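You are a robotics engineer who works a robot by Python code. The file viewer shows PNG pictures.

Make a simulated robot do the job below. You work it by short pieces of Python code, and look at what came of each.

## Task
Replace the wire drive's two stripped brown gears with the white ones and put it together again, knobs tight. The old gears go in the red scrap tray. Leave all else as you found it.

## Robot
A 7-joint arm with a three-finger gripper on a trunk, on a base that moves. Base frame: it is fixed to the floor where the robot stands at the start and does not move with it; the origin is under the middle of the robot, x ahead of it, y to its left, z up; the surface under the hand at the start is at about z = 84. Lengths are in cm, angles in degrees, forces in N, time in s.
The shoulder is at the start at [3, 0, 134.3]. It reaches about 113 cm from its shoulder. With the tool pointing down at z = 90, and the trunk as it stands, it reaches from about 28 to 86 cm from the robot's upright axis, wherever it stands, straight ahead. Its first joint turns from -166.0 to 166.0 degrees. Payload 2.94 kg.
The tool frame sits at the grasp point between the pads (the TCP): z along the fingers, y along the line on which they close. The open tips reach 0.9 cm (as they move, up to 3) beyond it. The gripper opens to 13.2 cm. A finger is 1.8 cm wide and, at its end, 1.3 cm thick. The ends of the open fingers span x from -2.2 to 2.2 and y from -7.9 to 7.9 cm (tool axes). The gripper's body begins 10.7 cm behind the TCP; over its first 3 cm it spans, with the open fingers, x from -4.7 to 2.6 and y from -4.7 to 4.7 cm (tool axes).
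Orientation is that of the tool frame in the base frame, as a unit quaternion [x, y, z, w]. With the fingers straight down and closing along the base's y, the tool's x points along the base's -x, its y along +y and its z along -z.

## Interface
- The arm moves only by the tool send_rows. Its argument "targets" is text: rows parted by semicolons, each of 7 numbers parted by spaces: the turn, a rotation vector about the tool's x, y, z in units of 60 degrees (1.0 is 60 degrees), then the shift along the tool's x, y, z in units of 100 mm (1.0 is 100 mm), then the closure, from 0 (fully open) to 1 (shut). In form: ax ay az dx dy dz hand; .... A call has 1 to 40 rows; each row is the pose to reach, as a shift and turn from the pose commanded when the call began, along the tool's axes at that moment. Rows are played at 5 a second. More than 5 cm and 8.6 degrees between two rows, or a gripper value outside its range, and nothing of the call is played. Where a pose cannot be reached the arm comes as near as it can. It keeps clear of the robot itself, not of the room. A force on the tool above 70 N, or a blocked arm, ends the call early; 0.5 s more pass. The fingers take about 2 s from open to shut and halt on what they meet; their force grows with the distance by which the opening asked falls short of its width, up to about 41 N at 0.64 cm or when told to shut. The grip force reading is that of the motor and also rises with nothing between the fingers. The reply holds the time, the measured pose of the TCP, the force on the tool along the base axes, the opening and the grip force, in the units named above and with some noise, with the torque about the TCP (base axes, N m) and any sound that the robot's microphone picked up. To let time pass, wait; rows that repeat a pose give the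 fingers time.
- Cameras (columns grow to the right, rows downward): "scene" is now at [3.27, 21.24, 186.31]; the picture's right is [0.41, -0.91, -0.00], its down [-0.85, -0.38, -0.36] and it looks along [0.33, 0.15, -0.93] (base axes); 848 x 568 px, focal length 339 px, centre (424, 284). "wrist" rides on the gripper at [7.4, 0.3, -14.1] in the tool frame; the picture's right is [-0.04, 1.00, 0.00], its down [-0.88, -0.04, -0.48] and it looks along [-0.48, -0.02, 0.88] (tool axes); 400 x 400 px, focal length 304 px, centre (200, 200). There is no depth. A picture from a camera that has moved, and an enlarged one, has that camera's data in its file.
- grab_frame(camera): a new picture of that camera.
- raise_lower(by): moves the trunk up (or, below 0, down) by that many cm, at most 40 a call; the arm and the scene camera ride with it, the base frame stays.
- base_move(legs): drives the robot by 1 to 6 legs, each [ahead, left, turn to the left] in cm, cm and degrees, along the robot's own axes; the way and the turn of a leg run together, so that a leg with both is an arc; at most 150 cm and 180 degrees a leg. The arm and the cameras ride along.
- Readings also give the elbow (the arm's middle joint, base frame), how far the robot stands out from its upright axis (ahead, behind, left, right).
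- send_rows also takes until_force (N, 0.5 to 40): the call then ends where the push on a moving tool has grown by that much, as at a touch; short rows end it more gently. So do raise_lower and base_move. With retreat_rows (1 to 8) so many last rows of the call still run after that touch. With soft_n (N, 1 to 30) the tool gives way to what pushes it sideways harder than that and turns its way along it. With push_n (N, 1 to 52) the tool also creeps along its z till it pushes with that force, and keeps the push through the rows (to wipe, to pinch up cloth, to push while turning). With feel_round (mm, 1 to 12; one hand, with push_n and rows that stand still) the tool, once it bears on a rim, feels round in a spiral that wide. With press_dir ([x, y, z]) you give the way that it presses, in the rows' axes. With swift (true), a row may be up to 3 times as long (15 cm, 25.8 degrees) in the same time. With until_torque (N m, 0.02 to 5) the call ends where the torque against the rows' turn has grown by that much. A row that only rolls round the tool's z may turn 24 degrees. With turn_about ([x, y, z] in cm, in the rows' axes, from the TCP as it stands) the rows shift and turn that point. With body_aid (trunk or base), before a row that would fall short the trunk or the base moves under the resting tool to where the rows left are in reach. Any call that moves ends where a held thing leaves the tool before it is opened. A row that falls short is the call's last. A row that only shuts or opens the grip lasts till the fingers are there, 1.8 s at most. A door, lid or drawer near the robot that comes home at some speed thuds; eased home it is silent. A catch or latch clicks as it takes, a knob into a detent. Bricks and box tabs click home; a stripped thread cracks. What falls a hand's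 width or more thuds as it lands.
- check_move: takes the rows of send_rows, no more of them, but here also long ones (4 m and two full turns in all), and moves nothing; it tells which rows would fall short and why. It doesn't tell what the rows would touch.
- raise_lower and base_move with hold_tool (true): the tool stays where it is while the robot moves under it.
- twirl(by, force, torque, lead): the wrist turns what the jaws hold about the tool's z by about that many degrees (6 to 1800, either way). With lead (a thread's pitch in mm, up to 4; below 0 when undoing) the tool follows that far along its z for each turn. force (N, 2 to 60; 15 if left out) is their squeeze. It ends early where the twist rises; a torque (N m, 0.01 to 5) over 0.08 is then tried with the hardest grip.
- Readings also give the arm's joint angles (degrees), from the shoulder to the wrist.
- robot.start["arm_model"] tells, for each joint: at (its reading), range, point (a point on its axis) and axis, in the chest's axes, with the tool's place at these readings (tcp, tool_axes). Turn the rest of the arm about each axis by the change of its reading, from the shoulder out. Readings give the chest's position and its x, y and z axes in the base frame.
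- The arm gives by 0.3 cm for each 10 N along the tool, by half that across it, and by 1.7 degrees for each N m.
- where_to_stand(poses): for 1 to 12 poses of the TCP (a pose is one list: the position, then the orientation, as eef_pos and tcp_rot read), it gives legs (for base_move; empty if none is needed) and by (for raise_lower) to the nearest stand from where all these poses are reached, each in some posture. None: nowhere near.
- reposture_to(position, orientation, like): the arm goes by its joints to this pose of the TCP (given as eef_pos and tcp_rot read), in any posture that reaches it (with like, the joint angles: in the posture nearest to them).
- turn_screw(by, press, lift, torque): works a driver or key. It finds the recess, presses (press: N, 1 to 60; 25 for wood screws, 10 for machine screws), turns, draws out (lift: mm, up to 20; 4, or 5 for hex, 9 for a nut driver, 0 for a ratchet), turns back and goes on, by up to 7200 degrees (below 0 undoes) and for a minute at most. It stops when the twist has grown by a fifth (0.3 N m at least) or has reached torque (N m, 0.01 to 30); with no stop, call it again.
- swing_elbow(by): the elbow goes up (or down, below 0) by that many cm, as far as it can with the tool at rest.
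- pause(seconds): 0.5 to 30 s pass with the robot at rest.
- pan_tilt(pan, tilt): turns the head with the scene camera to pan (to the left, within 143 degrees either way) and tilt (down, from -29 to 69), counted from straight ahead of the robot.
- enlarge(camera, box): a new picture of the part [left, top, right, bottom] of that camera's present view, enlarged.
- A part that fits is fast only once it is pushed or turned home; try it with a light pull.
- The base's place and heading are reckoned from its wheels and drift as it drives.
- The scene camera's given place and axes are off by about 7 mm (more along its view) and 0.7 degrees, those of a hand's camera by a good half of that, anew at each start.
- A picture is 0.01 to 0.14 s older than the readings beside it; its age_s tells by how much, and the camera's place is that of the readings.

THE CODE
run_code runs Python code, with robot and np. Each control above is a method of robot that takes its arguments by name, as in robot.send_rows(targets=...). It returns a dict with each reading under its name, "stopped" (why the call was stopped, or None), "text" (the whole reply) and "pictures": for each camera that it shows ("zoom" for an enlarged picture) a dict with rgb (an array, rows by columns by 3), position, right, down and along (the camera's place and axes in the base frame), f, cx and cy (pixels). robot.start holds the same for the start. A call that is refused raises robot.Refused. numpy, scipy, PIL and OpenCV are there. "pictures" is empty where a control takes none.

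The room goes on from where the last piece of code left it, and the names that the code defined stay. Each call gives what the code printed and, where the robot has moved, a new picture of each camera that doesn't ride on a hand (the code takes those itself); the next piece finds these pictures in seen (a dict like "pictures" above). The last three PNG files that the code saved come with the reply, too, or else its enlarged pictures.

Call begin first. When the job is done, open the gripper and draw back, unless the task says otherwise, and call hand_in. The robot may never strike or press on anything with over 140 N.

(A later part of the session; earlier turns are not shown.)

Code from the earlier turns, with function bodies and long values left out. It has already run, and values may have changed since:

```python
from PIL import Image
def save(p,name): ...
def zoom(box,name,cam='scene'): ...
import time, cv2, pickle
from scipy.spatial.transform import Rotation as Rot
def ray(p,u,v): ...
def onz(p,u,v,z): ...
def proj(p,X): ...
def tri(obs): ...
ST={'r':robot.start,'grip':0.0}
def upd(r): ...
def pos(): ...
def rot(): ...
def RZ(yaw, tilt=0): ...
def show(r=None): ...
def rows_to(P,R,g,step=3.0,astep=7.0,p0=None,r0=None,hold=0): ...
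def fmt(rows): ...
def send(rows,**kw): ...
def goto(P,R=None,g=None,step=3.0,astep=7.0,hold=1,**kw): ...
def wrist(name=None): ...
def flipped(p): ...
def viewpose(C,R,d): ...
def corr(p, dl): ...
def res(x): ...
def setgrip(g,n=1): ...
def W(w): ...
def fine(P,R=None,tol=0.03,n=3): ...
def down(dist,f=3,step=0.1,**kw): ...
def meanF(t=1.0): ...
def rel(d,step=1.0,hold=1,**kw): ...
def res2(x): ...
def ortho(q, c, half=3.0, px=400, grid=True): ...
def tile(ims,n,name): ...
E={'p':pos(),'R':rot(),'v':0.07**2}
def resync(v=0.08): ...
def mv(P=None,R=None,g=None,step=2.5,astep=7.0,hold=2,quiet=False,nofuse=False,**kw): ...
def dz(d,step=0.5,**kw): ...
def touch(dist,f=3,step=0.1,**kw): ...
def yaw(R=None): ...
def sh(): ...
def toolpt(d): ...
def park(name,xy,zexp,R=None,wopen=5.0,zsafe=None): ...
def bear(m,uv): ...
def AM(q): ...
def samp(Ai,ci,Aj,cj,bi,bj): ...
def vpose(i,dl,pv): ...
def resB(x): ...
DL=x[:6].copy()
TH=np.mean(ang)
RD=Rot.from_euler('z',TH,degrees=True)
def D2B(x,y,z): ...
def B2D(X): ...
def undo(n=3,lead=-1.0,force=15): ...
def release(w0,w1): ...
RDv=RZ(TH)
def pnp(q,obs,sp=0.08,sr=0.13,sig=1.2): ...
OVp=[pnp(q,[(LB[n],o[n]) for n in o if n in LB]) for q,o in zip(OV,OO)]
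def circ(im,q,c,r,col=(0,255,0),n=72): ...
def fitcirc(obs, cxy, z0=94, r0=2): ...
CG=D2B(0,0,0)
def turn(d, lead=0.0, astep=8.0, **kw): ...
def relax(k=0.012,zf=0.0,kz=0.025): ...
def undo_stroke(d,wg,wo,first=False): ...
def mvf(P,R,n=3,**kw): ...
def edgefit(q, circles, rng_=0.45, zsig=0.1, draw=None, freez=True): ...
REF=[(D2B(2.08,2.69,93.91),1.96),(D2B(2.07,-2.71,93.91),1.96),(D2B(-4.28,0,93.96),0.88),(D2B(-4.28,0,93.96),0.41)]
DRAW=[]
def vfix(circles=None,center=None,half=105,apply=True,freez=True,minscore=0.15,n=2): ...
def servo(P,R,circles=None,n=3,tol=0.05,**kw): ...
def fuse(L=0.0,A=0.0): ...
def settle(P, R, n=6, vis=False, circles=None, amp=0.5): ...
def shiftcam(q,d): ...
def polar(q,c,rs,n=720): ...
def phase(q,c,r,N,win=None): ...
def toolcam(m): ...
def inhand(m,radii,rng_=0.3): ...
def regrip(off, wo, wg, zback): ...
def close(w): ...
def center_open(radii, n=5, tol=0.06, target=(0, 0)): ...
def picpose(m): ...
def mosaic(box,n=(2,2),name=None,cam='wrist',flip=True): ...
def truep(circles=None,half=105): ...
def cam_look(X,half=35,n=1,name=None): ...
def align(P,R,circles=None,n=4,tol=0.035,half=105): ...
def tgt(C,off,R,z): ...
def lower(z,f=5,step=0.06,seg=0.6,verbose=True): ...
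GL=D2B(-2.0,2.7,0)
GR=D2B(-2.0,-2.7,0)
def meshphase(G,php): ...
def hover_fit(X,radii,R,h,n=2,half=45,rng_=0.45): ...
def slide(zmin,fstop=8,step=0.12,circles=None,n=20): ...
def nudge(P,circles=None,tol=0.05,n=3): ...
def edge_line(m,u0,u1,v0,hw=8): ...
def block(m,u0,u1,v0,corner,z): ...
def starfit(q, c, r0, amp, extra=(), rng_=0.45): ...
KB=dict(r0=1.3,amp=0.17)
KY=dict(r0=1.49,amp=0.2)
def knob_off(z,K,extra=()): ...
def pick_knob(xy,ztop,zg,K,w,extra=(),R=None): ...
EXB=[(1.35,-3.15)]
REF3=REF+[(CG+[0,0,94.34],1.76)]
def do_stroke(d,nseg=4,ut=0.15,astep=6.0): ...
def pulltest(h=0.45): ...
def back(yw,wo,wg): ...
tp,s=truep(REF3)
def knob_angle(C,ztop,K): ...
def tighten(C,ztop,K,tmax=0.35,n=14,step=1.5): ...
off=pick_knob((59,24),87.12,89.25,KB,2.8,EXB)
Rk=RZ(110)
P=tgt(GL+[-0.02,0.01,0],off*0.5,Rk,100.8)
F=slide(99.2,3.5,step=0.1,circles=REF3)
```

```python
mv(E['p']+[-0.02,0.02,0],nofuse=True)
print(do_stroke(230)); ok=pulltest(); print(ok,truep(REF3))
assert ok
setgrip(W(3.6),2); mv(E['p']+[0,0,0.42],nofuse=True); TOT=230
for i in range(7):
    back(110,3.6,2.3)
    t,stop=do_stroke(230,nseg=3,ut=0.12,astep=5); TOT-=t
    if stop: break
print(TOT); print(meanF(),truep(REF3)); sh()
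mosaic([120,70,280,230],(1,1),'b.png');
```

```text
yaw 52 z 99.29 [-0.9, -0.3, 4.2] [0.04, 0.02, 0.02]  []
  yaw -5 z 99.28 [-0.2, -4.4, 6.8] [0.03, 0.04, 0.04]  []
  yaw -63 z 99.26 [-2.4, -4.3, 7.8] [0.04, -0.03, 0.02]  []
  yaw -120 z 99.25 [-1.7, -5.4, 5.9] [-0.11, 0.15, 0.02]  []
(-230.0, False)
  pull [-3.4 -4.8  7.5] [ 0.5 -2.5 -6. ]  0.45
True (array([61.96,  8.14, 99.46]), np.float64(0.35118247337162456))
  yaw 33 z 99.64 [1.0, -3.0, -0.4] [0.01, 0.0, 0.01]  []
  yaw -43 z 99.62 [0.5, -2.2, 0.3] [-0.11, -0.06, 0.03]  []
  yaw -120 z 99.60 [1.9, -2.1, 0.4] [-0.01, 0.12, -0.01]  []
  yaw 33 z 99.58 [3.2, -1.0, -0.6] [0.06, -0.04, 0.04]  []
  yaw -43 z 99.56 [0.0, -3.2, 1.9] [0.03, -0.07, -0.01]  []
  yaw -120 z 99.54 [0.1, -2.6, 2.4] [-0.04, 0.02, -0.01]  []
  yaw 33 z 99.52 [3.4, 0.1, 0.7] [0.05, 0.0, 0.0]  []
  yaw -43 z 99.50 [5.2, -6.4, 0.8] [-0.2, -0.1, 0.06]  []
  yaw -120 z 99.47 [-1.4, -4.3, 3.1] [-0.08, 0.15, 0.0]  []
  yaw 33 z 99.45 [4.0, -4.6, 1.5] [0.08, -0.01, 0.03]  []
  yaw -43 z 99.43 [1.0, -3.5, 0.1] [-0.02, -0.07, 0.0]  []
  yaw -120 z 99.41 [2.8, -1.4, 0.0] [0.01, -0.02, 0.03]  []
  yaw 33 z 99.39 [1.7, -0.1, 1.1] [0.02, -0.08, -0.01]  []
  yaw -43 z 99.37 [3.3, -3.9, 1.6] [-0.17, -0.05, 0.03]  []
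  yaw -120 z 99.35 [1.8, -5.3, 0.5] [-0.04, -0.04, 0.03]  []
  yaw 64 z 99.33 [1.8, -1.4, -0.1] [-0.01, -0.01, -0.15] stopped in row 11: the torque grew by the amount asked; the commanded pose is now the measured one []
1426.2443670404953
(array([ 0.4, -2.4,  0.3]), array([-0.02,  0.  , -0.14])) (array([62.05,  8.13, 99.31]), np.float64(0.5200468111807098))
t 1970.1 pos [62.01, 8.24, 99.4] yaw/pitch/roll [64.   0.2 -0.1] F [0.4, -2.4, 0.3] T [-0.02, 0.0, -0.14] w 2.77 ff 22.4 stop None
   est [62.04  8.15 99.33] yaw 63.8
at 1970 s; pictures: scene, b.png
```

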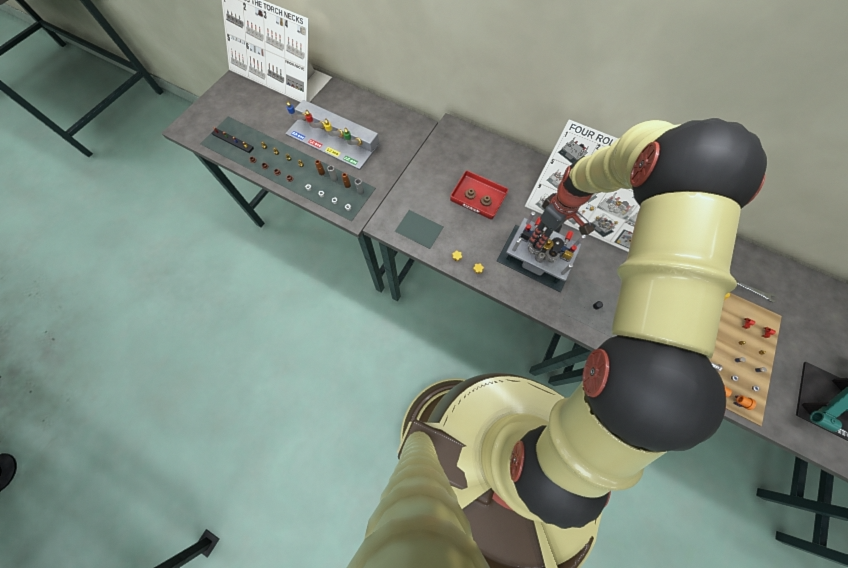

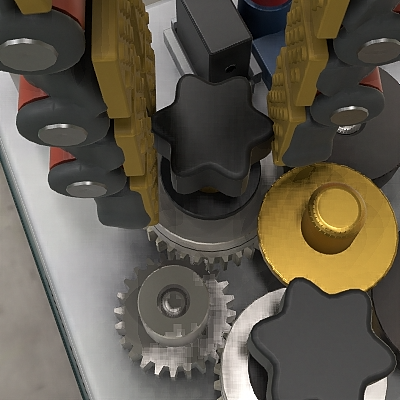

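```python
setgrip(1.0,2)
print(tighten(GL,97.15,KB,0.42,n=22,step=1.4)); print(meanF(1.0))
setgrip(W(3.6),2); print(knob_angle(GL,97.15,KB)); resync(); dz(3,0.3); dz(5,1.5); setgrip(0.0)
R=RZ(TH); mv(viewpose(D2B(-1,0,94),R,30),R); upd(robot.pause(seconds=0.6)); 
A9=corr(mosaic([110,110,290,290],(3,3),'b.png'),DL); d,s=edgefit(A9,REF); A9p=shiftcam(A9,d)
for nm,qq in (('before',OVp[0]),('now',A9p)):
    for G in (GL,GR): print(nm,starfit(qq,G+[0,0,97.15],**KB))
```

```text
yaw 62.4 meas 63.3 [-0.6 -3.  -0.6] [-0.01  0.01  0.15] knob (28.0, 0.53, array([-0.04, -0.01,  0.  ])) 2.77 []
  yaw 61.0 meas 61.8 [-0.3 -3.1  2.1] [-0.02  0.04  0.11] knob (26.0, 0.55, array([-0.06, -0.1 ,  0.  ])) 2.77 []
  yaw 59.6 meas 60.4 [ 2.5 -2.5  0.4] [ 0.   -0.02  0.1 ] knob (25.1, 0.58, array([-0.05,  0.07,  0.  ])) 2.77 []
  yaw 58.2 meas 59.1 [ 2.3 -1.8  0.1] [ 0.01 -0.03  0.15] knob (23.3, 0.57, array([-0.14,  0.16,  0.  ])) 2.77 []
  yaw 56.8 meas 57.7 [ 3.1 -2.3  0.2] [0.03 0.02 0.15] knob (22.0, 0.57, array([-0.04,  0.03,  0.  ])) 2.77 []
  yaw 55.4 meas 56.3 [ 3.3 -4.5 -0.3] [0.   0.02 0.23] knob (20.6, 0.56, array([0.01, 0.06, 0.  ])) 2.77 []
  yaw 54.0 meas 54.9 [ 1.5 -1.3  0.7] [0.04 0.01 0.21] knob (19.9, 0.54, array([-0.1 ,  0.11,  0.  ])) 2.77 []
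  yaw 52.6 meas 53.7 [ 2.9 -2.3 -0.5] [0.06 0.02 0.21] knob (18.5, 0.48, array([0.01, 0.11, 0.  ])) 2.77 []
  yaw 51.2 meas 52.3 [ 1.6 -3.  -0.1] [ 0.   -0.08  0.17] knob (17.1, 0.44, array([-0.04,  0.02,  0.  ])) 2.77 []
  yaw 49.8 meas 50.9 [ 0.4 -4.   0.6] [-0.02  0.    0.3 ] knob (14.9, 0.46, array([-0.1 ,  0.08,  0.  ])) 2.77 []
  yaw 48.4 meas 49.3 [ 0.1 -3.2  0.8] [ 0.01 -0.05  0.24] knob (14.1, 0.45, array([ 0.01, -0.02,  0.  ])) 2.77 []
  yaw 47.0 meas 47.6 [ 0.5 -2.7  0.3] [-0.09  0.    0.25] knob (12.2, 0.46, array([0.  , 0.07, 0.  ])) 2.77 []
  yaw 45.6 meas 46.4 [ 2.8 -2.2  0.1] [-0.16 -0.15  0.23] knob (11.4, 0.42, array([-0.02,  0.09,  0.  ])) 2.77 []
  yaw 44.2 meas 45.5 [ 0.1 -3.8 -0.3] [-0.07 -0.07  0.41] knob (11.5, 0.4, array([-0.03, -0.01,  0.  ])) 2.77 []
  yaw 42.8 meas 44.2 [ 1.9 -2.3  0.8] [0.03 0.06 0.47] knob (10.5, 0.4, array([ 0.03, -0.08,  0.  ])) 2.77 []
True
(array([ 2.2, -1.9,  1.5]), array([0.03, 0.02, 0.45]))
(11.2, 0.49, array([-0.09, -0.06,  0.  ]))
before (array([-0.08,  0.01,  0.  ]), np.float64(0.4411643850563), np.float64(24.84205295516721))
before (array([-0.08,  0.  ,  0.  ]), np.float64(0.3777898745112621), np.float64(25.420411626910404))
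now (array([-0.11, -0.03,  0.  ]), np.float64(0.40938780281359965), np.float64(11.029590381558746))
now (array([-0.08,  0.02,  0.  ]), np.float64(0.3824169538385559), np.float64(20.083774230710887))
at 2002 s; pictures: scene, b.png
```

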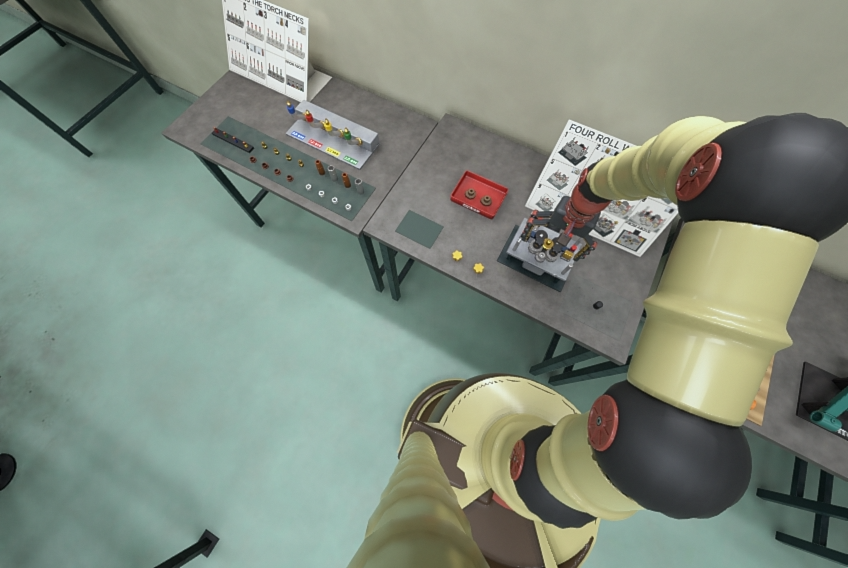

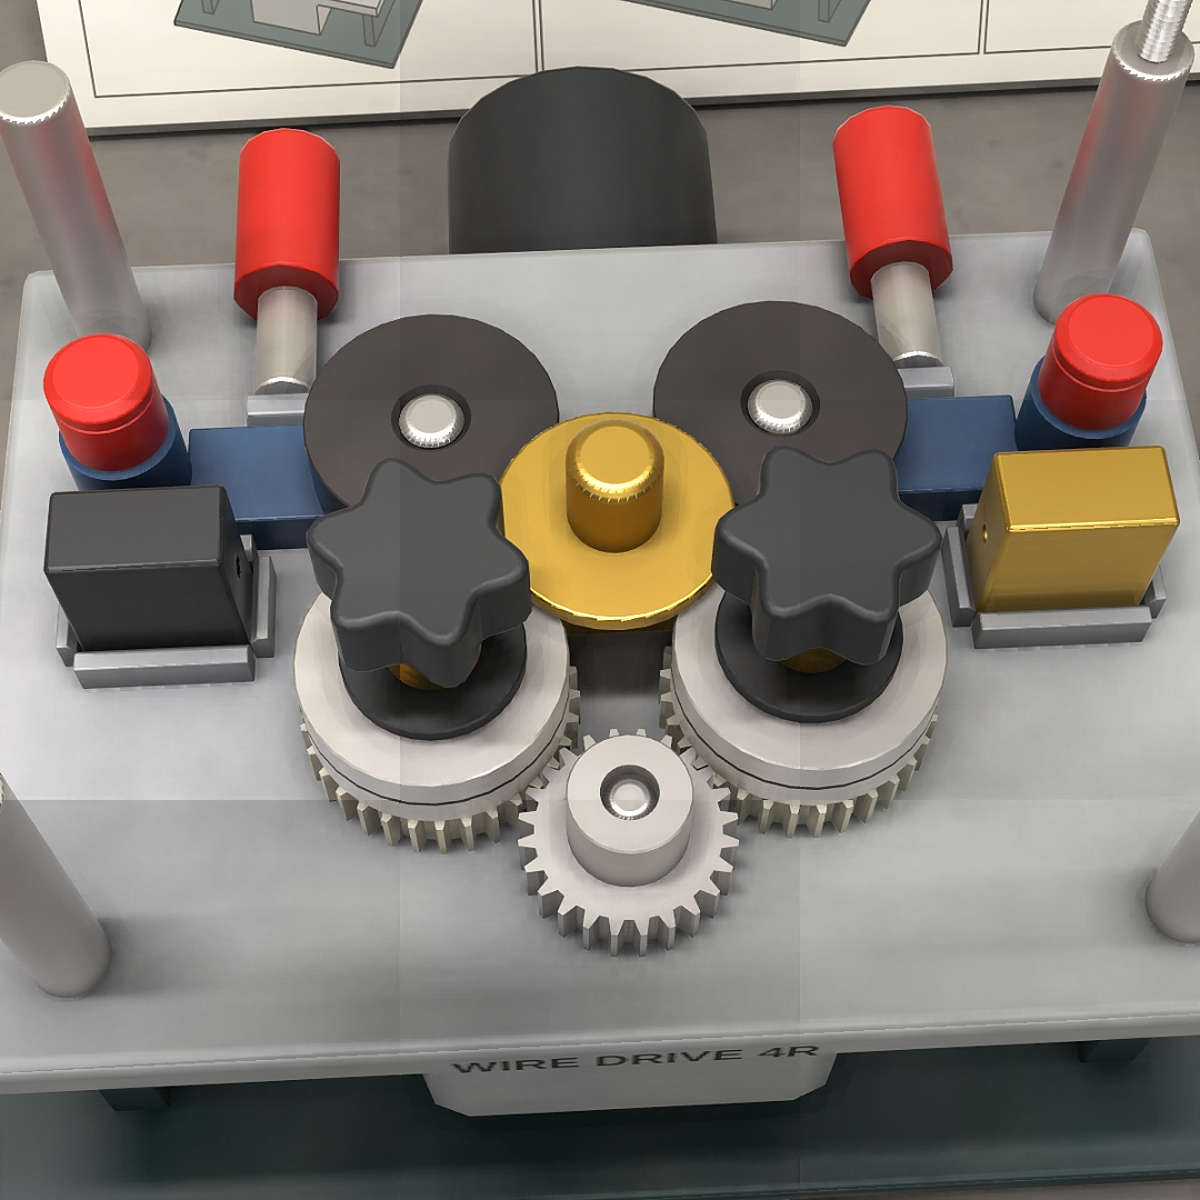

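```python
setgrip(W(4.2),1); mv([55,-17,106],RDv); mv([55,-17.05,91.5],RDv)
HAND=[(0.76,0),(1.09,-0.33)]
Y=hover_fit([55,-17.05,87.0],HAND,RDv,4.2); ims=[DRAW[0]]
r=mv([Y[0],Y[1],87.72],RDv,step=0.15,until_force=3,nofuse=True); assert not r['stopped']
setgrip(W(3.0),2)
center_open([(0.76,-0.7),(1.09,-1.03)],target=(0.05,0.03),tol=0.05); ims.append(cv2.resize(DRAW[0],(400,400)))
close(2.1); sh(); dz(3,0.3); sh()
def holes(name,z=-3.42):
    out=[];ims=[]
    for c in ((-5.5,8.18),(5.5,-8.18)):
        X=E['p']+Rot.from_euler('z',yaw(),degrees=True).apply([*c,z]); p=flipped(wrist()); u,v=400-proj(corr(p,DL),X)
        u=float(np.clip(u,34,366)); v=float(np.clip(v,34,366)); m=mosaic([u-34,v-34,u+34,v+34],(1,1)); q=toolcam(m)
        o=ortho(q,[*c,z],1.0,500,grid=False).astype(np.float32); lo,hi=np.percentile(o,1),np.percentile(o,99); o=np.clip((o-lo)/(hi-lo)*255,0,255).astype(np.uint8)
        DRAW.clear(); d,s=edgefit(q,[(np.array([*c,z]),0.36),(np.array([*c,z-0.3]),0.36)],0.6,freez=False); out.append(np.array(c)+d[:2]); print(c,d,s)
        cv2.drawMarker(o,(250,250),(0,255,0),cv2.MARKER_CROSS,15,1); cc=(int(250-d[1]*250),int(250-d[0]*250))
        for a in np.linspace(0,2*np.pi,24): cv2.circle(o,(int(cc[0]+90*np.cos(a)),int(cc[1]+90*np.sin(a))),1,(255,0,255),-1)
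        ims.append(o)
    tile(ims,2,name); return np.array(out)
tile(ims,2,'a.png'); H=holes('b.png')
```

```text
hover [-0.06 -0.12  0.  ] 0.64
  hover [-0.03  0.12  0.  ] 0.64
  open offset [-0.02 -0.03  0.  ] 0.63
  open offset [ 0.07 -0.04  0.  ] 0.61
t 2022.0 pos [54.94, -16.95, 87.76] yaw/pitch/roll [-4.7  0.3  0. ] F [0.3, 0.0, -0.1] T [0.01, -0.09, 0.05] w 2.12 ff 38.2 stop None
   est [ 54.83 -17.05  87.72] yaw -4.8
t 2024.5 pos [54.88, -17.13, 90.74] yaw/pitch/roll [-4.7  0.3  0. ] F [-0.7, 0.2, -1.2] T [0.02, -0.02, -0.02] w 2.12 ff 38.8 stop None
   est [ 54.83 -17.08  90.73] yaw -4.8
(-5.5, 8.18) [0.06 0.07 0.  ] 0.21520975583727797
(5.5, -8.18) [ 0.18 -0.06  0.  ] 0.07414120455189749
at 2025 s; pictures: scene, a.png, b.png
```

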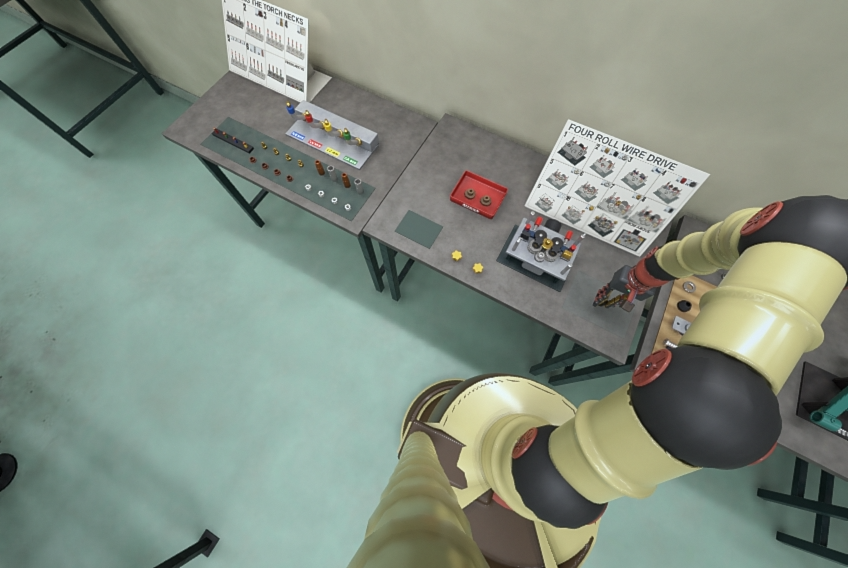

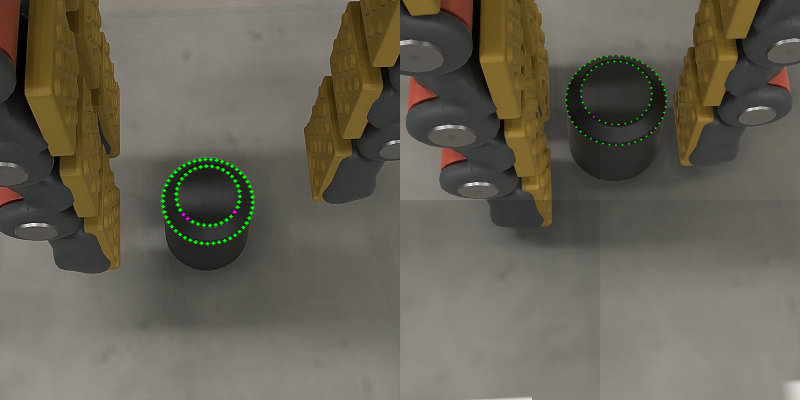

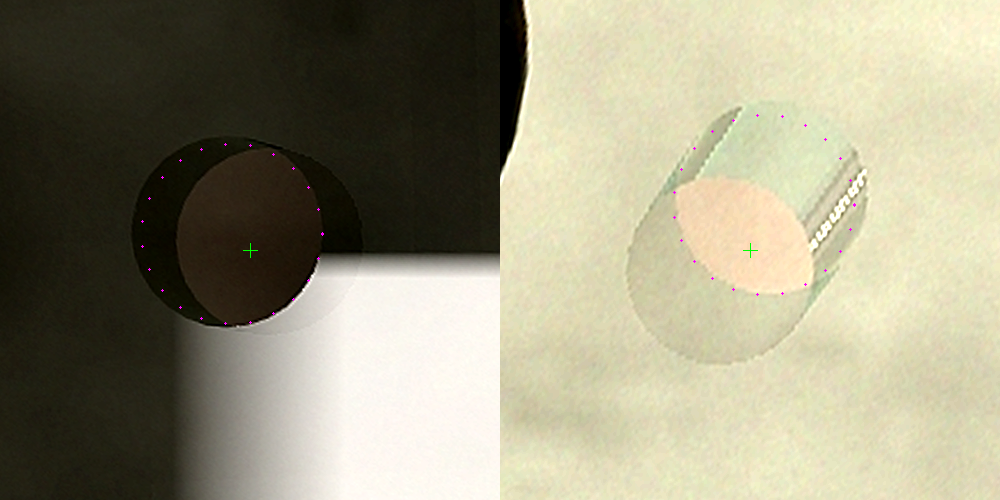

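```python
HOLE=np.array([[-5.452,8.178],[5.559,-8.171]]); off=HOLE.mean(0)
mv([*E['p'][:2],106.5],RDv,step=1.5); mv(tgt(CG,off,RDv,106.5),RDv,step=1.5); mv(tgt(CG,off,RDv,104.2),RDv,step=0.5)
def studs(name=None):
    out=[];ims=[]
    zt=99.27-E['p'][2]
    for c in HOLE:
        X=E['p']+Rot.from_euler('z',yaw(),degrees=True).apply([*c,zt]); p=flipped(wrist()); u,v=400-proj(corr(p,DL),X)
        u=float(np.clip(u,34,366)); v=float(np.clip(v,34,366)); m=mosaic([u-34,v-34,u+34,v+34],(1,1)); q=toolcam(m)
        DRAW.clear(); d,s=edgefit(q,[(np.array([*c,zt]),0.19),(np.array([*c,zt-1.52]),0.58)],0.5,freez=False,draw=DRAW); out.append(np.array(c)+d[:2]); ims.append(DRAW[0])
    out=np.array(out); cam=q['position'][:2]; k=np.linalg.norm(HOLE[1]-HOLE[0])/np.linalg.norm(out[1]-out[0]); o2=cam+(out-cam)*k
    a=np.degrees(np.arctan2(*(o2[1]-o2[0])[::-1])-np.arctan2(*(HOLE[1]-HOLE[0])[::-1]))
    print('studs-holes',(o2-HOLE).round(2).tolist(),'z shift %.2f'%((1-k)*(q['position'][2]-zt)),'angle %.2f'%a)
    if name: tile(ims,2,name)
    return (o2-HOLE).mean(0),a
tp,s=truep(REF3); print(tp,s,E['p']); E['p'][2]=tp[2]
studs('a.png')
```

```text
[ 63.7    5.25 103.95] 0.3102678830902255 [ 63.71   5.3  104.11]
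studs-holes [[0.08, 0.07], [0.03, 0.03]] z shift -0.02 angle -0.19
at 2033 s; pictures: scene, a.png
```

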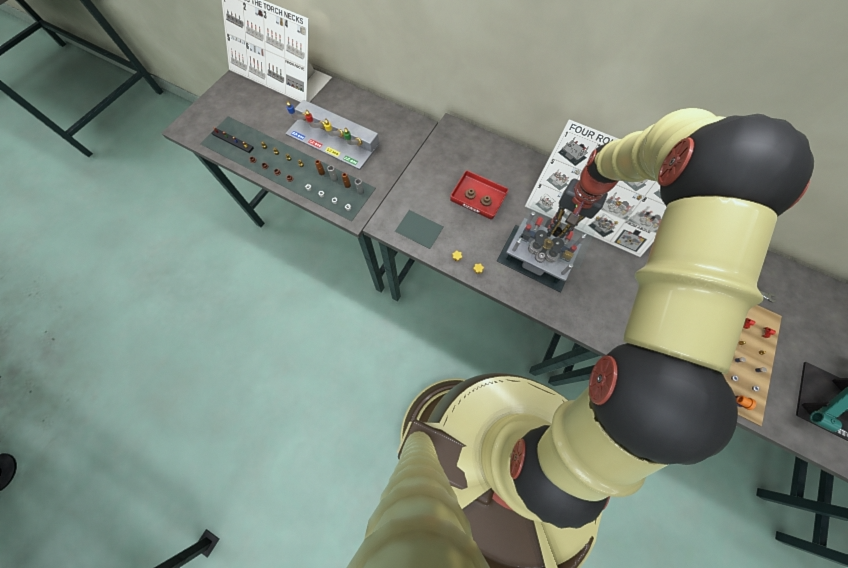

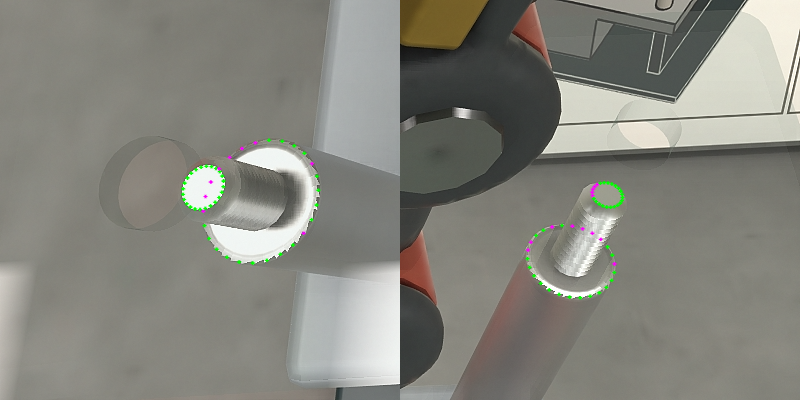

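```python
def trim(dzz):
    e,a=studs(); mv(E['p']+0.7*RD.apply([e[0],e[1],0])+[0,0,dzz],Rot.from_euler('z',0.7*a,degrees=True)*E['R'],step=0.1,nofuse=True)
trim(-0.4); trim(-0.3); studs()
ok=lower(102.4,f=3.5,step=0.04,seg=0.4); print(ok); studs('a.png')
if ok:
    F=slide(100.8,5,step=0.15,circles=REF3); print(F); studs('a.png')
```

```text
studs-holes [[0.08, 0.07], [0.03, 0.03]] z shift -0.02 angle -0.19
studs-holes [[0.05, 0.01], [-0.01, -0.03]] z shift -0.11 angle -0.23
studs-holes [[-0.01, 0.08], [-0.07, 0.04]] z shift -0.10 angle -0.20
  z 102.85 meas [ 63.69   5.25 102.98] F [-0.9, 0.9, -1.5] T [-0.01, 0.0, -0.02]  []
  z 102.45 meas [ 63.79   5.24 102.52] F [0.0, 0.2, -2.2] T [0.01, 0.01, -0.02]  []
  z 102.40 meas [ 63.79   5.24 102.52] F [0.8, 0.1, -1.4] T [0.0, 0.01, -0.02]  []
True
studs-holes [[0.03, 0.09], [-0.01, 0.06]] z shift -0.16 angle -0.15
102.25 [ 63.76   5.19 102.24] 0.28 [-0.3, 0.6, -0.9] [0.0, -0.02, 0.02]
102.10 [ 63.79   5.24 102.13] 0.28 [0.0, -0.8, -1.3] [0.03, -0.01, 0.0]
101.95 [ 63.8    5.22 101.88] 0.28 [0.2, 1.1, -1.0] [0.0, 0.0, 0.02]
101.80 [ 63.81   5.31 101.82] 0.28 [0.3, 0.2, -1.7] [-0.03, -0.02, -0.01]
101.65 [ 63.8    5.28 101.58] 0.28 [-0.3, 0.8, -1.6] [0.01, 0.02, 0.01]
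101.50 [ 63.73   5.32 101.56] 0.27 [1.1, -0.1, -1.6] [0.01, 0.01, 0.01]
101.35 [ 63.8    5.27 101.34] 0.29 [0.7, -0.5, -0.3] [-0.01, -0.02, -0.01]
101.20 [ 63.87   5.24 101.28] 0.28 [-0.1, 0.0, -0.4] [0.01, 0.04, -0.02]
101.05 [ 63.83   5.23 101.3 ] 0.28 [0.3, -0.1, 3.9] [0.0, 0.08, 0.01]
100.90 [ 63.83   5.23 101.3 ] 0.28 [-0.6, -0.9, 8.6] [-0.02, 0.06, -0.01]
[-2.  -1.2  8.9]
studs-holes [[-0.02, 0.05], [-0.08, 0.02]] z shift -0.50 angle -0.19
at 2059 s; pictures: scene, a.png
```

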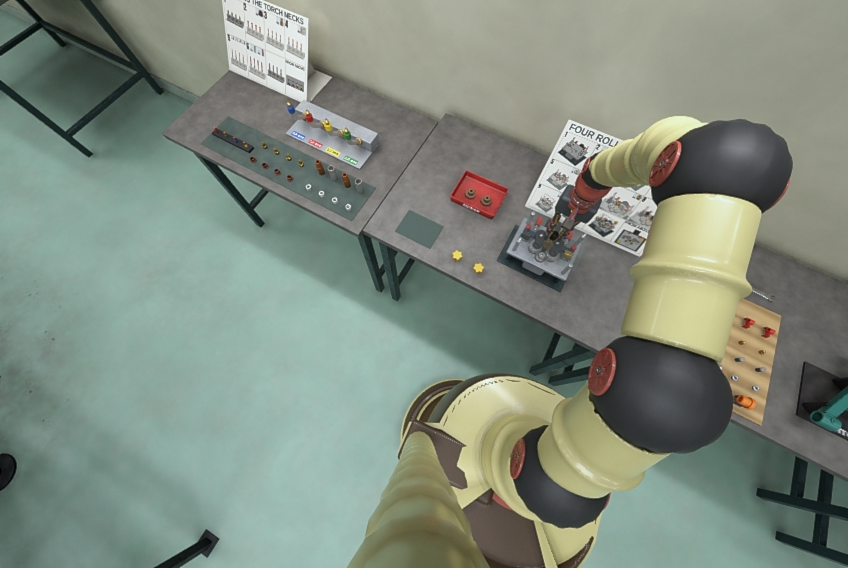

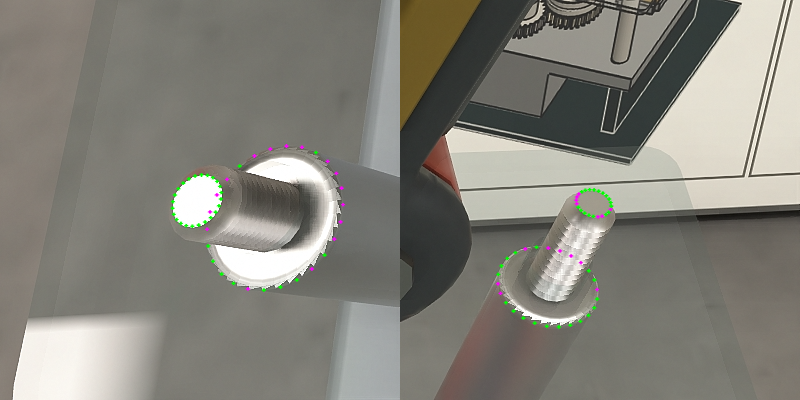

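```python
mv(E['p']+[0,0,0.35],nofuse=True); release(2.3,3.6); dz(2,0.3); dz(4,1.5)
SL=D2B(-5.5,8.18,0); SR=D2B(5.5,-8.18,0)
mv([51,22,107],RZ(0)); setgrip(W(4.8),2); mv([51,22,91.8],RZ(0))
off=pick_knob((51,22),86.55,88.1,KY,3.2); Image.fromarray(DRAW[0]).save('a.png')
Rk=RZ(-25)
mv([51,22,107]); mv([*SL[:2],107],Rk); mv(tgt(SL,off,Rk,104.5),Rk)
P=tgt(SL,off*0.7,Rk,103.8)
REFL=REF3+[(D2B(2.08,7.47,95.3),0.74)]
align(P,Rk,REFL,half=125); Image.fromarray(DRAW[0]).save('b.png')
```

```text
hover [-0.13  0.07  0.  ] 0.65
  hover [ 0.08 -0.06  0.  ] 0.64
  open [ 0.05 -0.07  0.  ] 0.65
t 2080.9 pos [50.89, 22.15, 87.94] yaw/pitch/roll [-0.2 -0.2 -0.2] F [-0.8, 0.0, -0.1] T [0.0, 0.01, 0.02] w 3.19 ff 37.7 stop None
   est [50.89 21.9  88.1 ] yaw 0.0
-1.3499999999999972 (array([-0.04,  0.03,  0.  ]), np.float64(0.6261932412403091), np.float64(-0.6717085747289537))
-1.449999999999997 (array([0.01, 0.03, 0.  ]), np.float64(0.6277595278392532), np.float64(-0.5762802707657827))
-1.5499999999999972 (array([0.07, 0.02, 0.  ]), np.float64(0.6213462723834812), np.float64(-0.4768078794309835))
-1.6499999999999972 (array([0.13, 0.01, 0.  ]), np.float64(0.609461120069607), np.float64(-0.5035193034295095))
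-1.7499999999999971 (array([0.19, 0.  , 0.  ]), np.float64(0.5903961599967747), np.float64(-0.6041457549552977))
  align err [-0.02 -0.05  0.1 ] score 0.32
  align err [ 0.07 -0.   -0.06] score 0.32
  align err [-0.02 -0.01 -0.06] score 0.33
at 2092 s; pictures: scene, a.png, b.png
```

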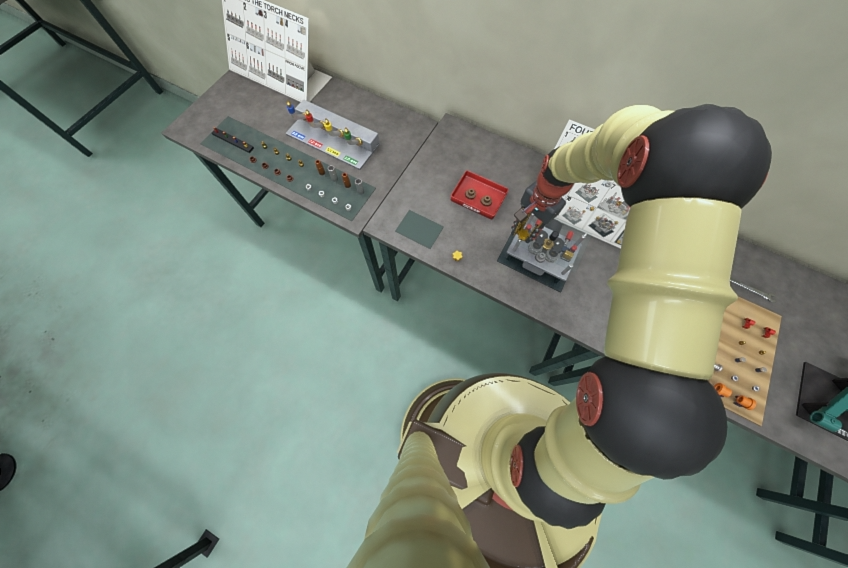

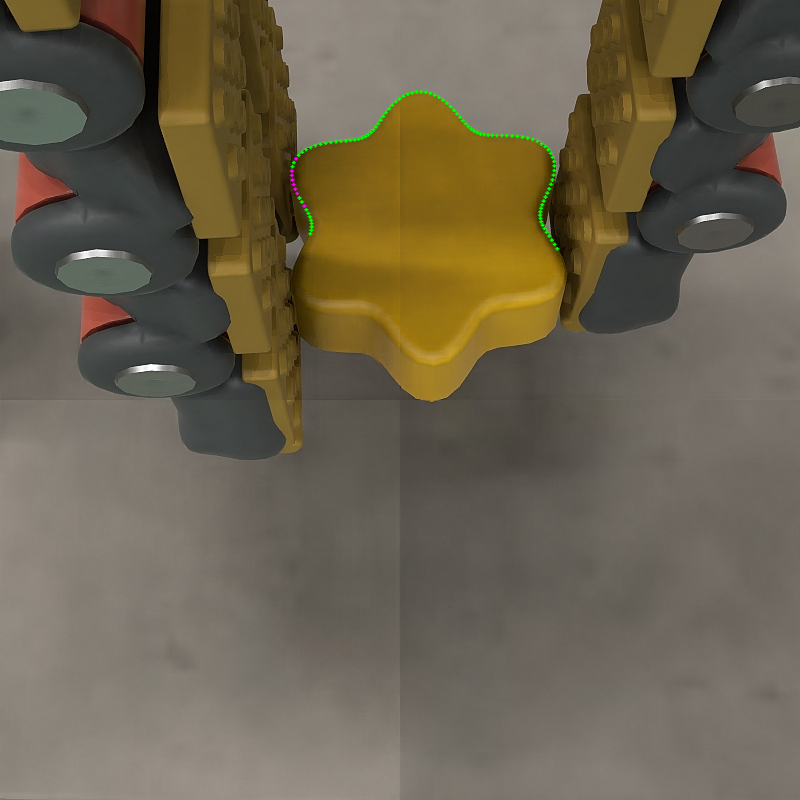

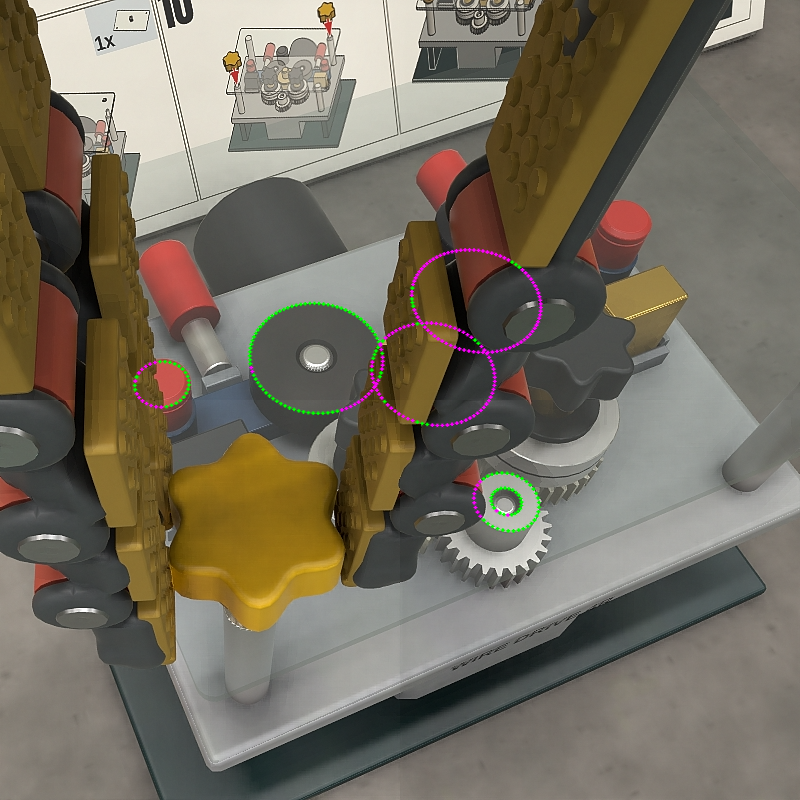

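```python
def slide2(zmin,ztgt,circles,step=0.1,fstop=4.0,n=22):
    # go down, giving way sideways; a stop well above ztgt is eased sideways only
    for i in range(n):
        F,T=meanF(0.5); lat=np.where(np.abs(F[:2])>0.9,F[:2]*0.02,0); high=E['p'][2]>ztgt+0.05
        if (F[2]>fstop and not high) or E['p'][2]<=zmin or F[2]>9: break
        mv(E['p']+np.r_[lat,0 if F[2]>fstop else -step],step=0.06,nofuse=True,hold=2)
        tp,s=truep(circles,125); print('%.2f'%E['p'][2],tp,'%.2f'%s,ST['r']['force'],ST['r']['torque'])
    return F
ok=lower(103.45,f=3)
F=slide2(102.0,102.55,REFL); print(F,P)
mosaic([120,70,280,230],(1,1),'b.png');
```

```text
z 103.45 meas [ 59.08  14.07 103.35] F [-0.6, -0.1, -0.2] T [0.03, -0.01, -0.01]  []
103.35 [ 58.97  13.85 103.31] 0.31 [-0.9, 0.1, -0.9] [0.02, 0.01, 0.01]
103.25 [ 59.    13.83 103.17] 0.31 [0.8, -0.5, 0.1] [0.01, 0.02, -0.03]
103.15 [ 59.02  13.92 103.08] 0.35 [0.0, -0.5, -2.0] [0.0, -0.01, -0.02]
103.05 [ 59.04  13.9  103.01] 0.35 [-0.8, 0.0, -0.2] [0.02, -0.01, 0.01]
102.95 [ 59.05  13.92 103.01] 0.35 [0.5, -2.2, 1.6] [-0.05, 0.0, 0.02]
102.85 [ 59.02  13.88 102.85] 0.34 [0.3, 0.3, -1.2] [0.0, -0.02, 0.0]
102.75 [ 59.07  13.86 102.69] 0.33 [-0.1, -0.4, -1.0] [-0.07, -0.01, 0.04]
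102.65 [ 59.05  13.8  102.65] 0.33 [0.8, -0.4, -0.9] [-0.01, -0.05, -0.01]
102.55 [ 59.11  13.81 102.42] 0.31 [0.7, 1.0, 0.0] [-0.03, -0.03, -0.06]
102.45 [ 59.06  13.83 102.49] 0.32 [-1.1, -2.2, 3.3] [0.02, -0.02, -0.02]
102.35 [ 59.06  13.82 102.49] 0.31 [0.2, 0.8, 1.6] [0.01, -0.03, -0.02]
102.25 [ 59.06  13.83 102.5 ] 0.32 [-2.2, -0.8, 7.4] [-0.03, -0.01, 0.03]
[-1.8 -1.1  6.7] [ 58.99  13.9  103.8 ]
at 2111 s; pictures: scene, b.png
```

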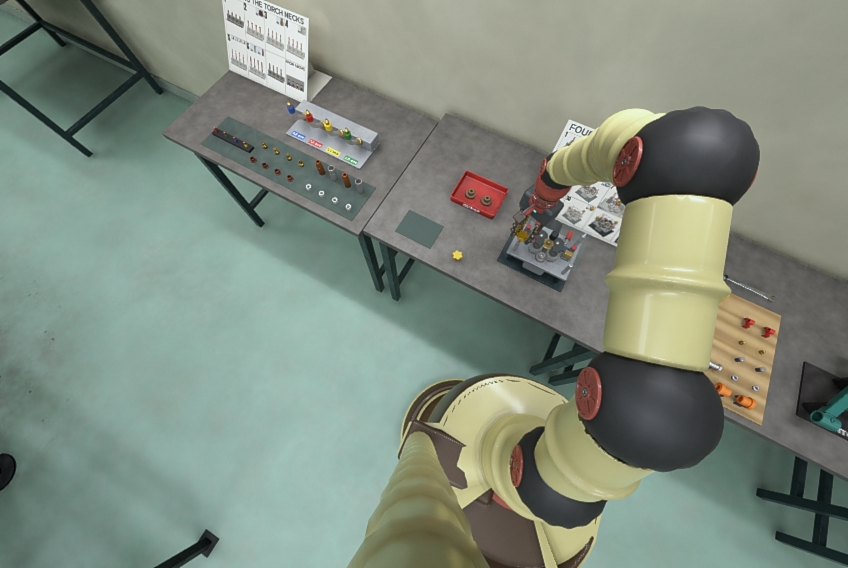

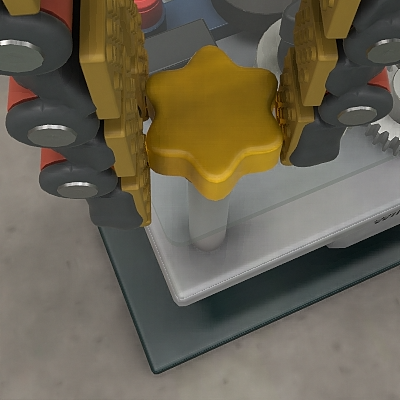

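```python
mv(E['p']+[-0.02,-0.01,0.05],nofuse=True)
print(do_stroke(115,nseg=2)); ok=pulltest(); print(ok)
assert ok
setgrip(W(4.2),2); mv(E['p']+[0,0,0.2],nofuse=True); TOT=115
for i in range(7):
    back(125,4.2,2.7)
    t,stop=do_stroke(260,nseg=3,ut=0.12,astep=5); TOT-=t
    if stop: break
print(TOT); print(meanF()); sh()
mosaic([120,70,280,230],(1,1),'b.png');
```

```text
yaw -82 z 102.28 [-2.9, 1.7, 4.8] [0.06, -0.03, 0.03]  []
  yaw -140 z 102.27 [-4.2, 1.1, 6.1] [0.02, -0.05, 0.06]  []
(-115.0, False)
  pull [-4.1  0.6  5.4] [-1.7  2.2 -6.3]  0.45
True
  yaw 38 z 102.44 [-5.0, 0.6, 0.3] [-0.08, 0.13, 0.03]  []
  yaw -48 z 102.42 [-5.5, 3.0, 0.2] [0.1, 0.0, 0.0]  []
  yaw -135 z 102.40 [-0.8, 4.1, 0.4] [0.2, 0.08, 0.05]  []
  yaw 38 z 102.37 [-2.8, 1.7, 4.9] [0.01, 0.01, 0.03]  []
  yaw -48 z 102.35 [-3.5, 4.7, 2.5] [0.2, 0.0, 0.03]  []
  yaw -135 z 102.32 [0.0, 2.9, 2.3] [0.03, -0.05, 0.04]  []
  yaw 38 z 102.30 [-3.0, 2.4, -0.9] [0.04, -0.03, 0.04]  []
  yaw -48 z 102.28 [-2.9, 4.3, 0.0] [0.1, 0.05, 0.02]  []
  yaw -135 z 102.25 [-1.0, 6.0, -0.2] [0.25, 0.08, 0.04]  []
  yaw 38 z 102.23 [-3.4, -0.3, 3.1] [-0.03, 0.03, 0.03]  []
  yaw -48 z 102.20 [-4.4, 5.4, 3.6] [0.16, 0.17, 0.09]  []
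  yaw -135 z 102.18 [0.5, 9.3, 1.3] [0.12, -0.08, 0.02]  []
  yaw 38 z 102.16 [-5.9, 0.3, 2.4] [-0.08, 0.16, 0.01]  []
  yaw -48 z 102.13 [-3.5, 4.1, 2.2] [0.08, 0.03, 0.01]  []
  yaw -135 z 102.11 [-1.6, 4.6, 1.8] [0.01, -0.02, 0.0]  []
  yaw 88 z 102.10 [-2.8, 1.1, 0.2] [0.05, -0.05, -0.1] stopped in row 9: the torque grew by the amount asked; the commanded pose is now the measured one []
1451.620763335252
(array([-2.5,  1.8,  0. ]), array([ 0.01, -0.08, -0.05]))
t 2226.4 pos [59.11, 14.01, 102.08] yaw/pitch/roll [88.5  0.  -0. ] F [-2.5, 1.8, 0.0] T [0.01, -0.08, -0.05] w 3.21 ff 23.8 stop None
   est [ 59.    13.85 102.1 ] yaw 88.4
at 2226 s; pictures: scene, b.png
```

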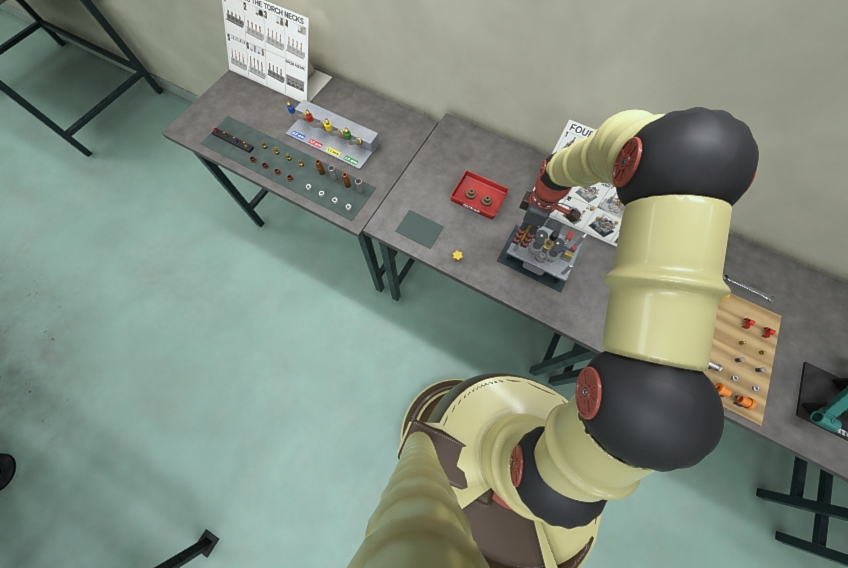

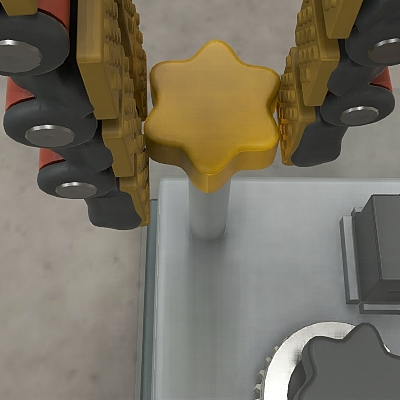

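```python
setgrip(1.0,2); print(relax())
print(tighten(SL,100.72,KY,0.44,n=28,step=1.4)); print(meanF(1.0)); Image.fromarray(DRAW[0]).save('a.png')
```

```text
[-2.5  1.4  0.1]
  yaw 87.0 meas 87.3 [-1.5 -3.1  2. ] [-0.03 -0.03  0.07] knob (20.8, 0.6, array([-0.05,  0.17,  0.  ])) 3.21 []
  yaw 85.6 meas 86.1 [ 3.  -1.7  1.6] [-0.01  0.07  0.08] knob (19.4, 0.59, array([-0.03,  0.07,  0.  ])) 3.21 []
  yaw 84.2 meas 84.6 [-0.7 -1.9  1.9] [-0.02 -0.06  0.06] knob (18.1, 0.59, array([ 0.07, -0.03,  0.  ])) 3.21 []
  yaw 82.8 meas 83.4 [1.5 2.9 0.9] [0.06 0.   0.04] knob (16.8, 0.59, array([0.04, 0.22, 0.  ])) 3.21 []
  yaw 81.4 meas 82.0 [1.7 0.  0.7] [ 0.04 -0.01  0.08] knob (15.4, 0.59, array([-0.01,  0.07,  0.  ])) 3.21 []
  yaw 80.0 meas 80.7 [-2.1  2.1  0.2] [ 0.04 -0.04  0.1 ] knob (14.0, 0.6, array([0.02, 0.08, 0.  ])) 3.21 []
  yaw 78.6 meas 79.1 [ 1.1 -1.2  0. ] [ 0.02 -0.05  0.03] knob (12.6, 0.6, array([0.11, 0.15, 0.  ])) 3.21 []
  yaw 77.2 meas 77.8 [ 2.2 -1.6  0.5] [ 0.03 -0.01  0.04] knob (11.3, 0.6, array([0.03, 0.09, 0.  ])) 3.21 []
  yaw 75.8 meas 76.4 [1.4 2.8 0.2] [ 0.05 -0.04  0.09] knob (9.9, 0.6, array([0.03, 0.05, 0.  ])) 3.21 []
  yaw 74.4 meas 75.0 [ 2.6 -0.2  0.5] [0.06 0.06 0.07] knob (9.0, 0.59, array([-0.12, -0.  ,  0.  ])) 3.21 []
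  yaw 73.0 meas 73.4 [-0.5 -2.7 -0.4] [ 0.01 -0.04  0.1 ] knob (7.2, 0.61, array([0.04, 0.04, 0.  ])) 3.21 []
  yaw 71.6 meas 72.0 [ 0.8 -3.1  0.1] [-0.06  0.19  0.13] knob (5.8, 0.61, array([-0.01,  0.09,  0.  ])) 3.21 []
  yaw 70.2 meas 70.6 [0.4 1.5 2.9] [0.   0.14 0.05] knob (4.7, 0.6, array([0.03, 0.  , 0.  ])) 3.21 []
  yaw 68.8 meas 69.2 [-0.2 -2.8  0.7] [-0.01  0.    0.02] knob (3.3, 0.62, array([-0.03,  0.08,  0.  ])) 3.21 []
  yaw 67.4 meas 68.0 [-0.3 -3.   2.9] [-0.07  0.12  0.12] knob (1.9, 0.62, array([-0.01,  0.04,  0.  ])) 3.21 []
  yaw 66.0 meas 66.6 [-1.5 -2.6  1.6] [-0.02  0.01  0.08] knob (0.8, 0.6, array([0.07, 0.1 , 0.  ])) 3.21 []
  yaw 64.6 meas 65.1 [ 1.9 -1.7  1.7] [ 0.01 -0.01  0.13] knob (-0.9, 0.62, array([0.03, 0.11, 0.  ])) 3.21 []
  yaw 63.2 meas 63.6 [ 2.8 -1.3 -0.3] [ 0.04 -0.01  0.1 ] knob (58.1, 0.62, array([-0.03,  0.09,  0.  ])) 3.21 []
  yaw 61.8 meas 62.4 [ 0.4 -3.2  0.1] [-0.02 -0.02  0.09] knob (56.7, 0.62, array([0.02, 0.14, 0.  ])) 3.21 []
  yaw 60.4 meas 60.9 [-1.5  0.6  0.3] [0.01 0.04 0.08] knob (55.4, 0.63, array([0.05, 0.17, 0.  ])) 3.21 []
  yaw 59.0 meas 59.6 [-3.3  1.9  0.1] [ 0.02 -0.04  0.11] knob (54.1, 0.64, array([0.01, 0.12, 0.  ])) 3.21 []
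  yaw 57.6 meas 58.2 [-3.6  1.8  0.1] [ 0.03 -0.1   0.1 ] knob (52.9, 0.63, array([-0.2 , -0.07,  0.  ])) 3.21 []
  yaw 56.2 meas 56.7 [-0.5  3.   1.7] [0.   0.01 0.09] knob (51.7, 0.62, array([ 0.05, -0.04,  0.  ])) 3.21 []
  yaw 54.8 meas 55.4 [-1.   3.   2.2] [ 0.01 -0.04  0.09] knob (50.0, 0.64, array([ 0.1 , -0.02,  0.  ])) 3.21 []
  yaw 53.4 meas 54.0 [1.2 3.7 0.1] [-0.03 -0.02  0.08] knob (48.7, 0.65, array([0.14, 0.16, 0.  ])) 3.21 []
  yaw 52.0 meas 52.3 [-1.9  1.5  0.6] [ 0.03 -0.04  0.1 ] knob (47.1, 0.63, array([-0.02, -0.04,  0.  ])) 3.21 []
  yaw 50.6 meas 50.9 [-1.9  1.9  0.3] [ 0.03 -0.04  0.09] knob (45.7, 0.65, array([0.13, 0.01, 0.  ])) 3.21 []
  yaw 49.2 meas 49.9 [-2.   2.   0.2] [ 0.05 -0.05  0.04] knob (44.7, 0.64, array([-0.13,  0.06,  0.  ])) 3.21 []
False
(array([-2. ,  1.4,  0.1]), array([ 0.02, -0.04,  0.09]))
at 2268 s; pictures: scene, a.png
```

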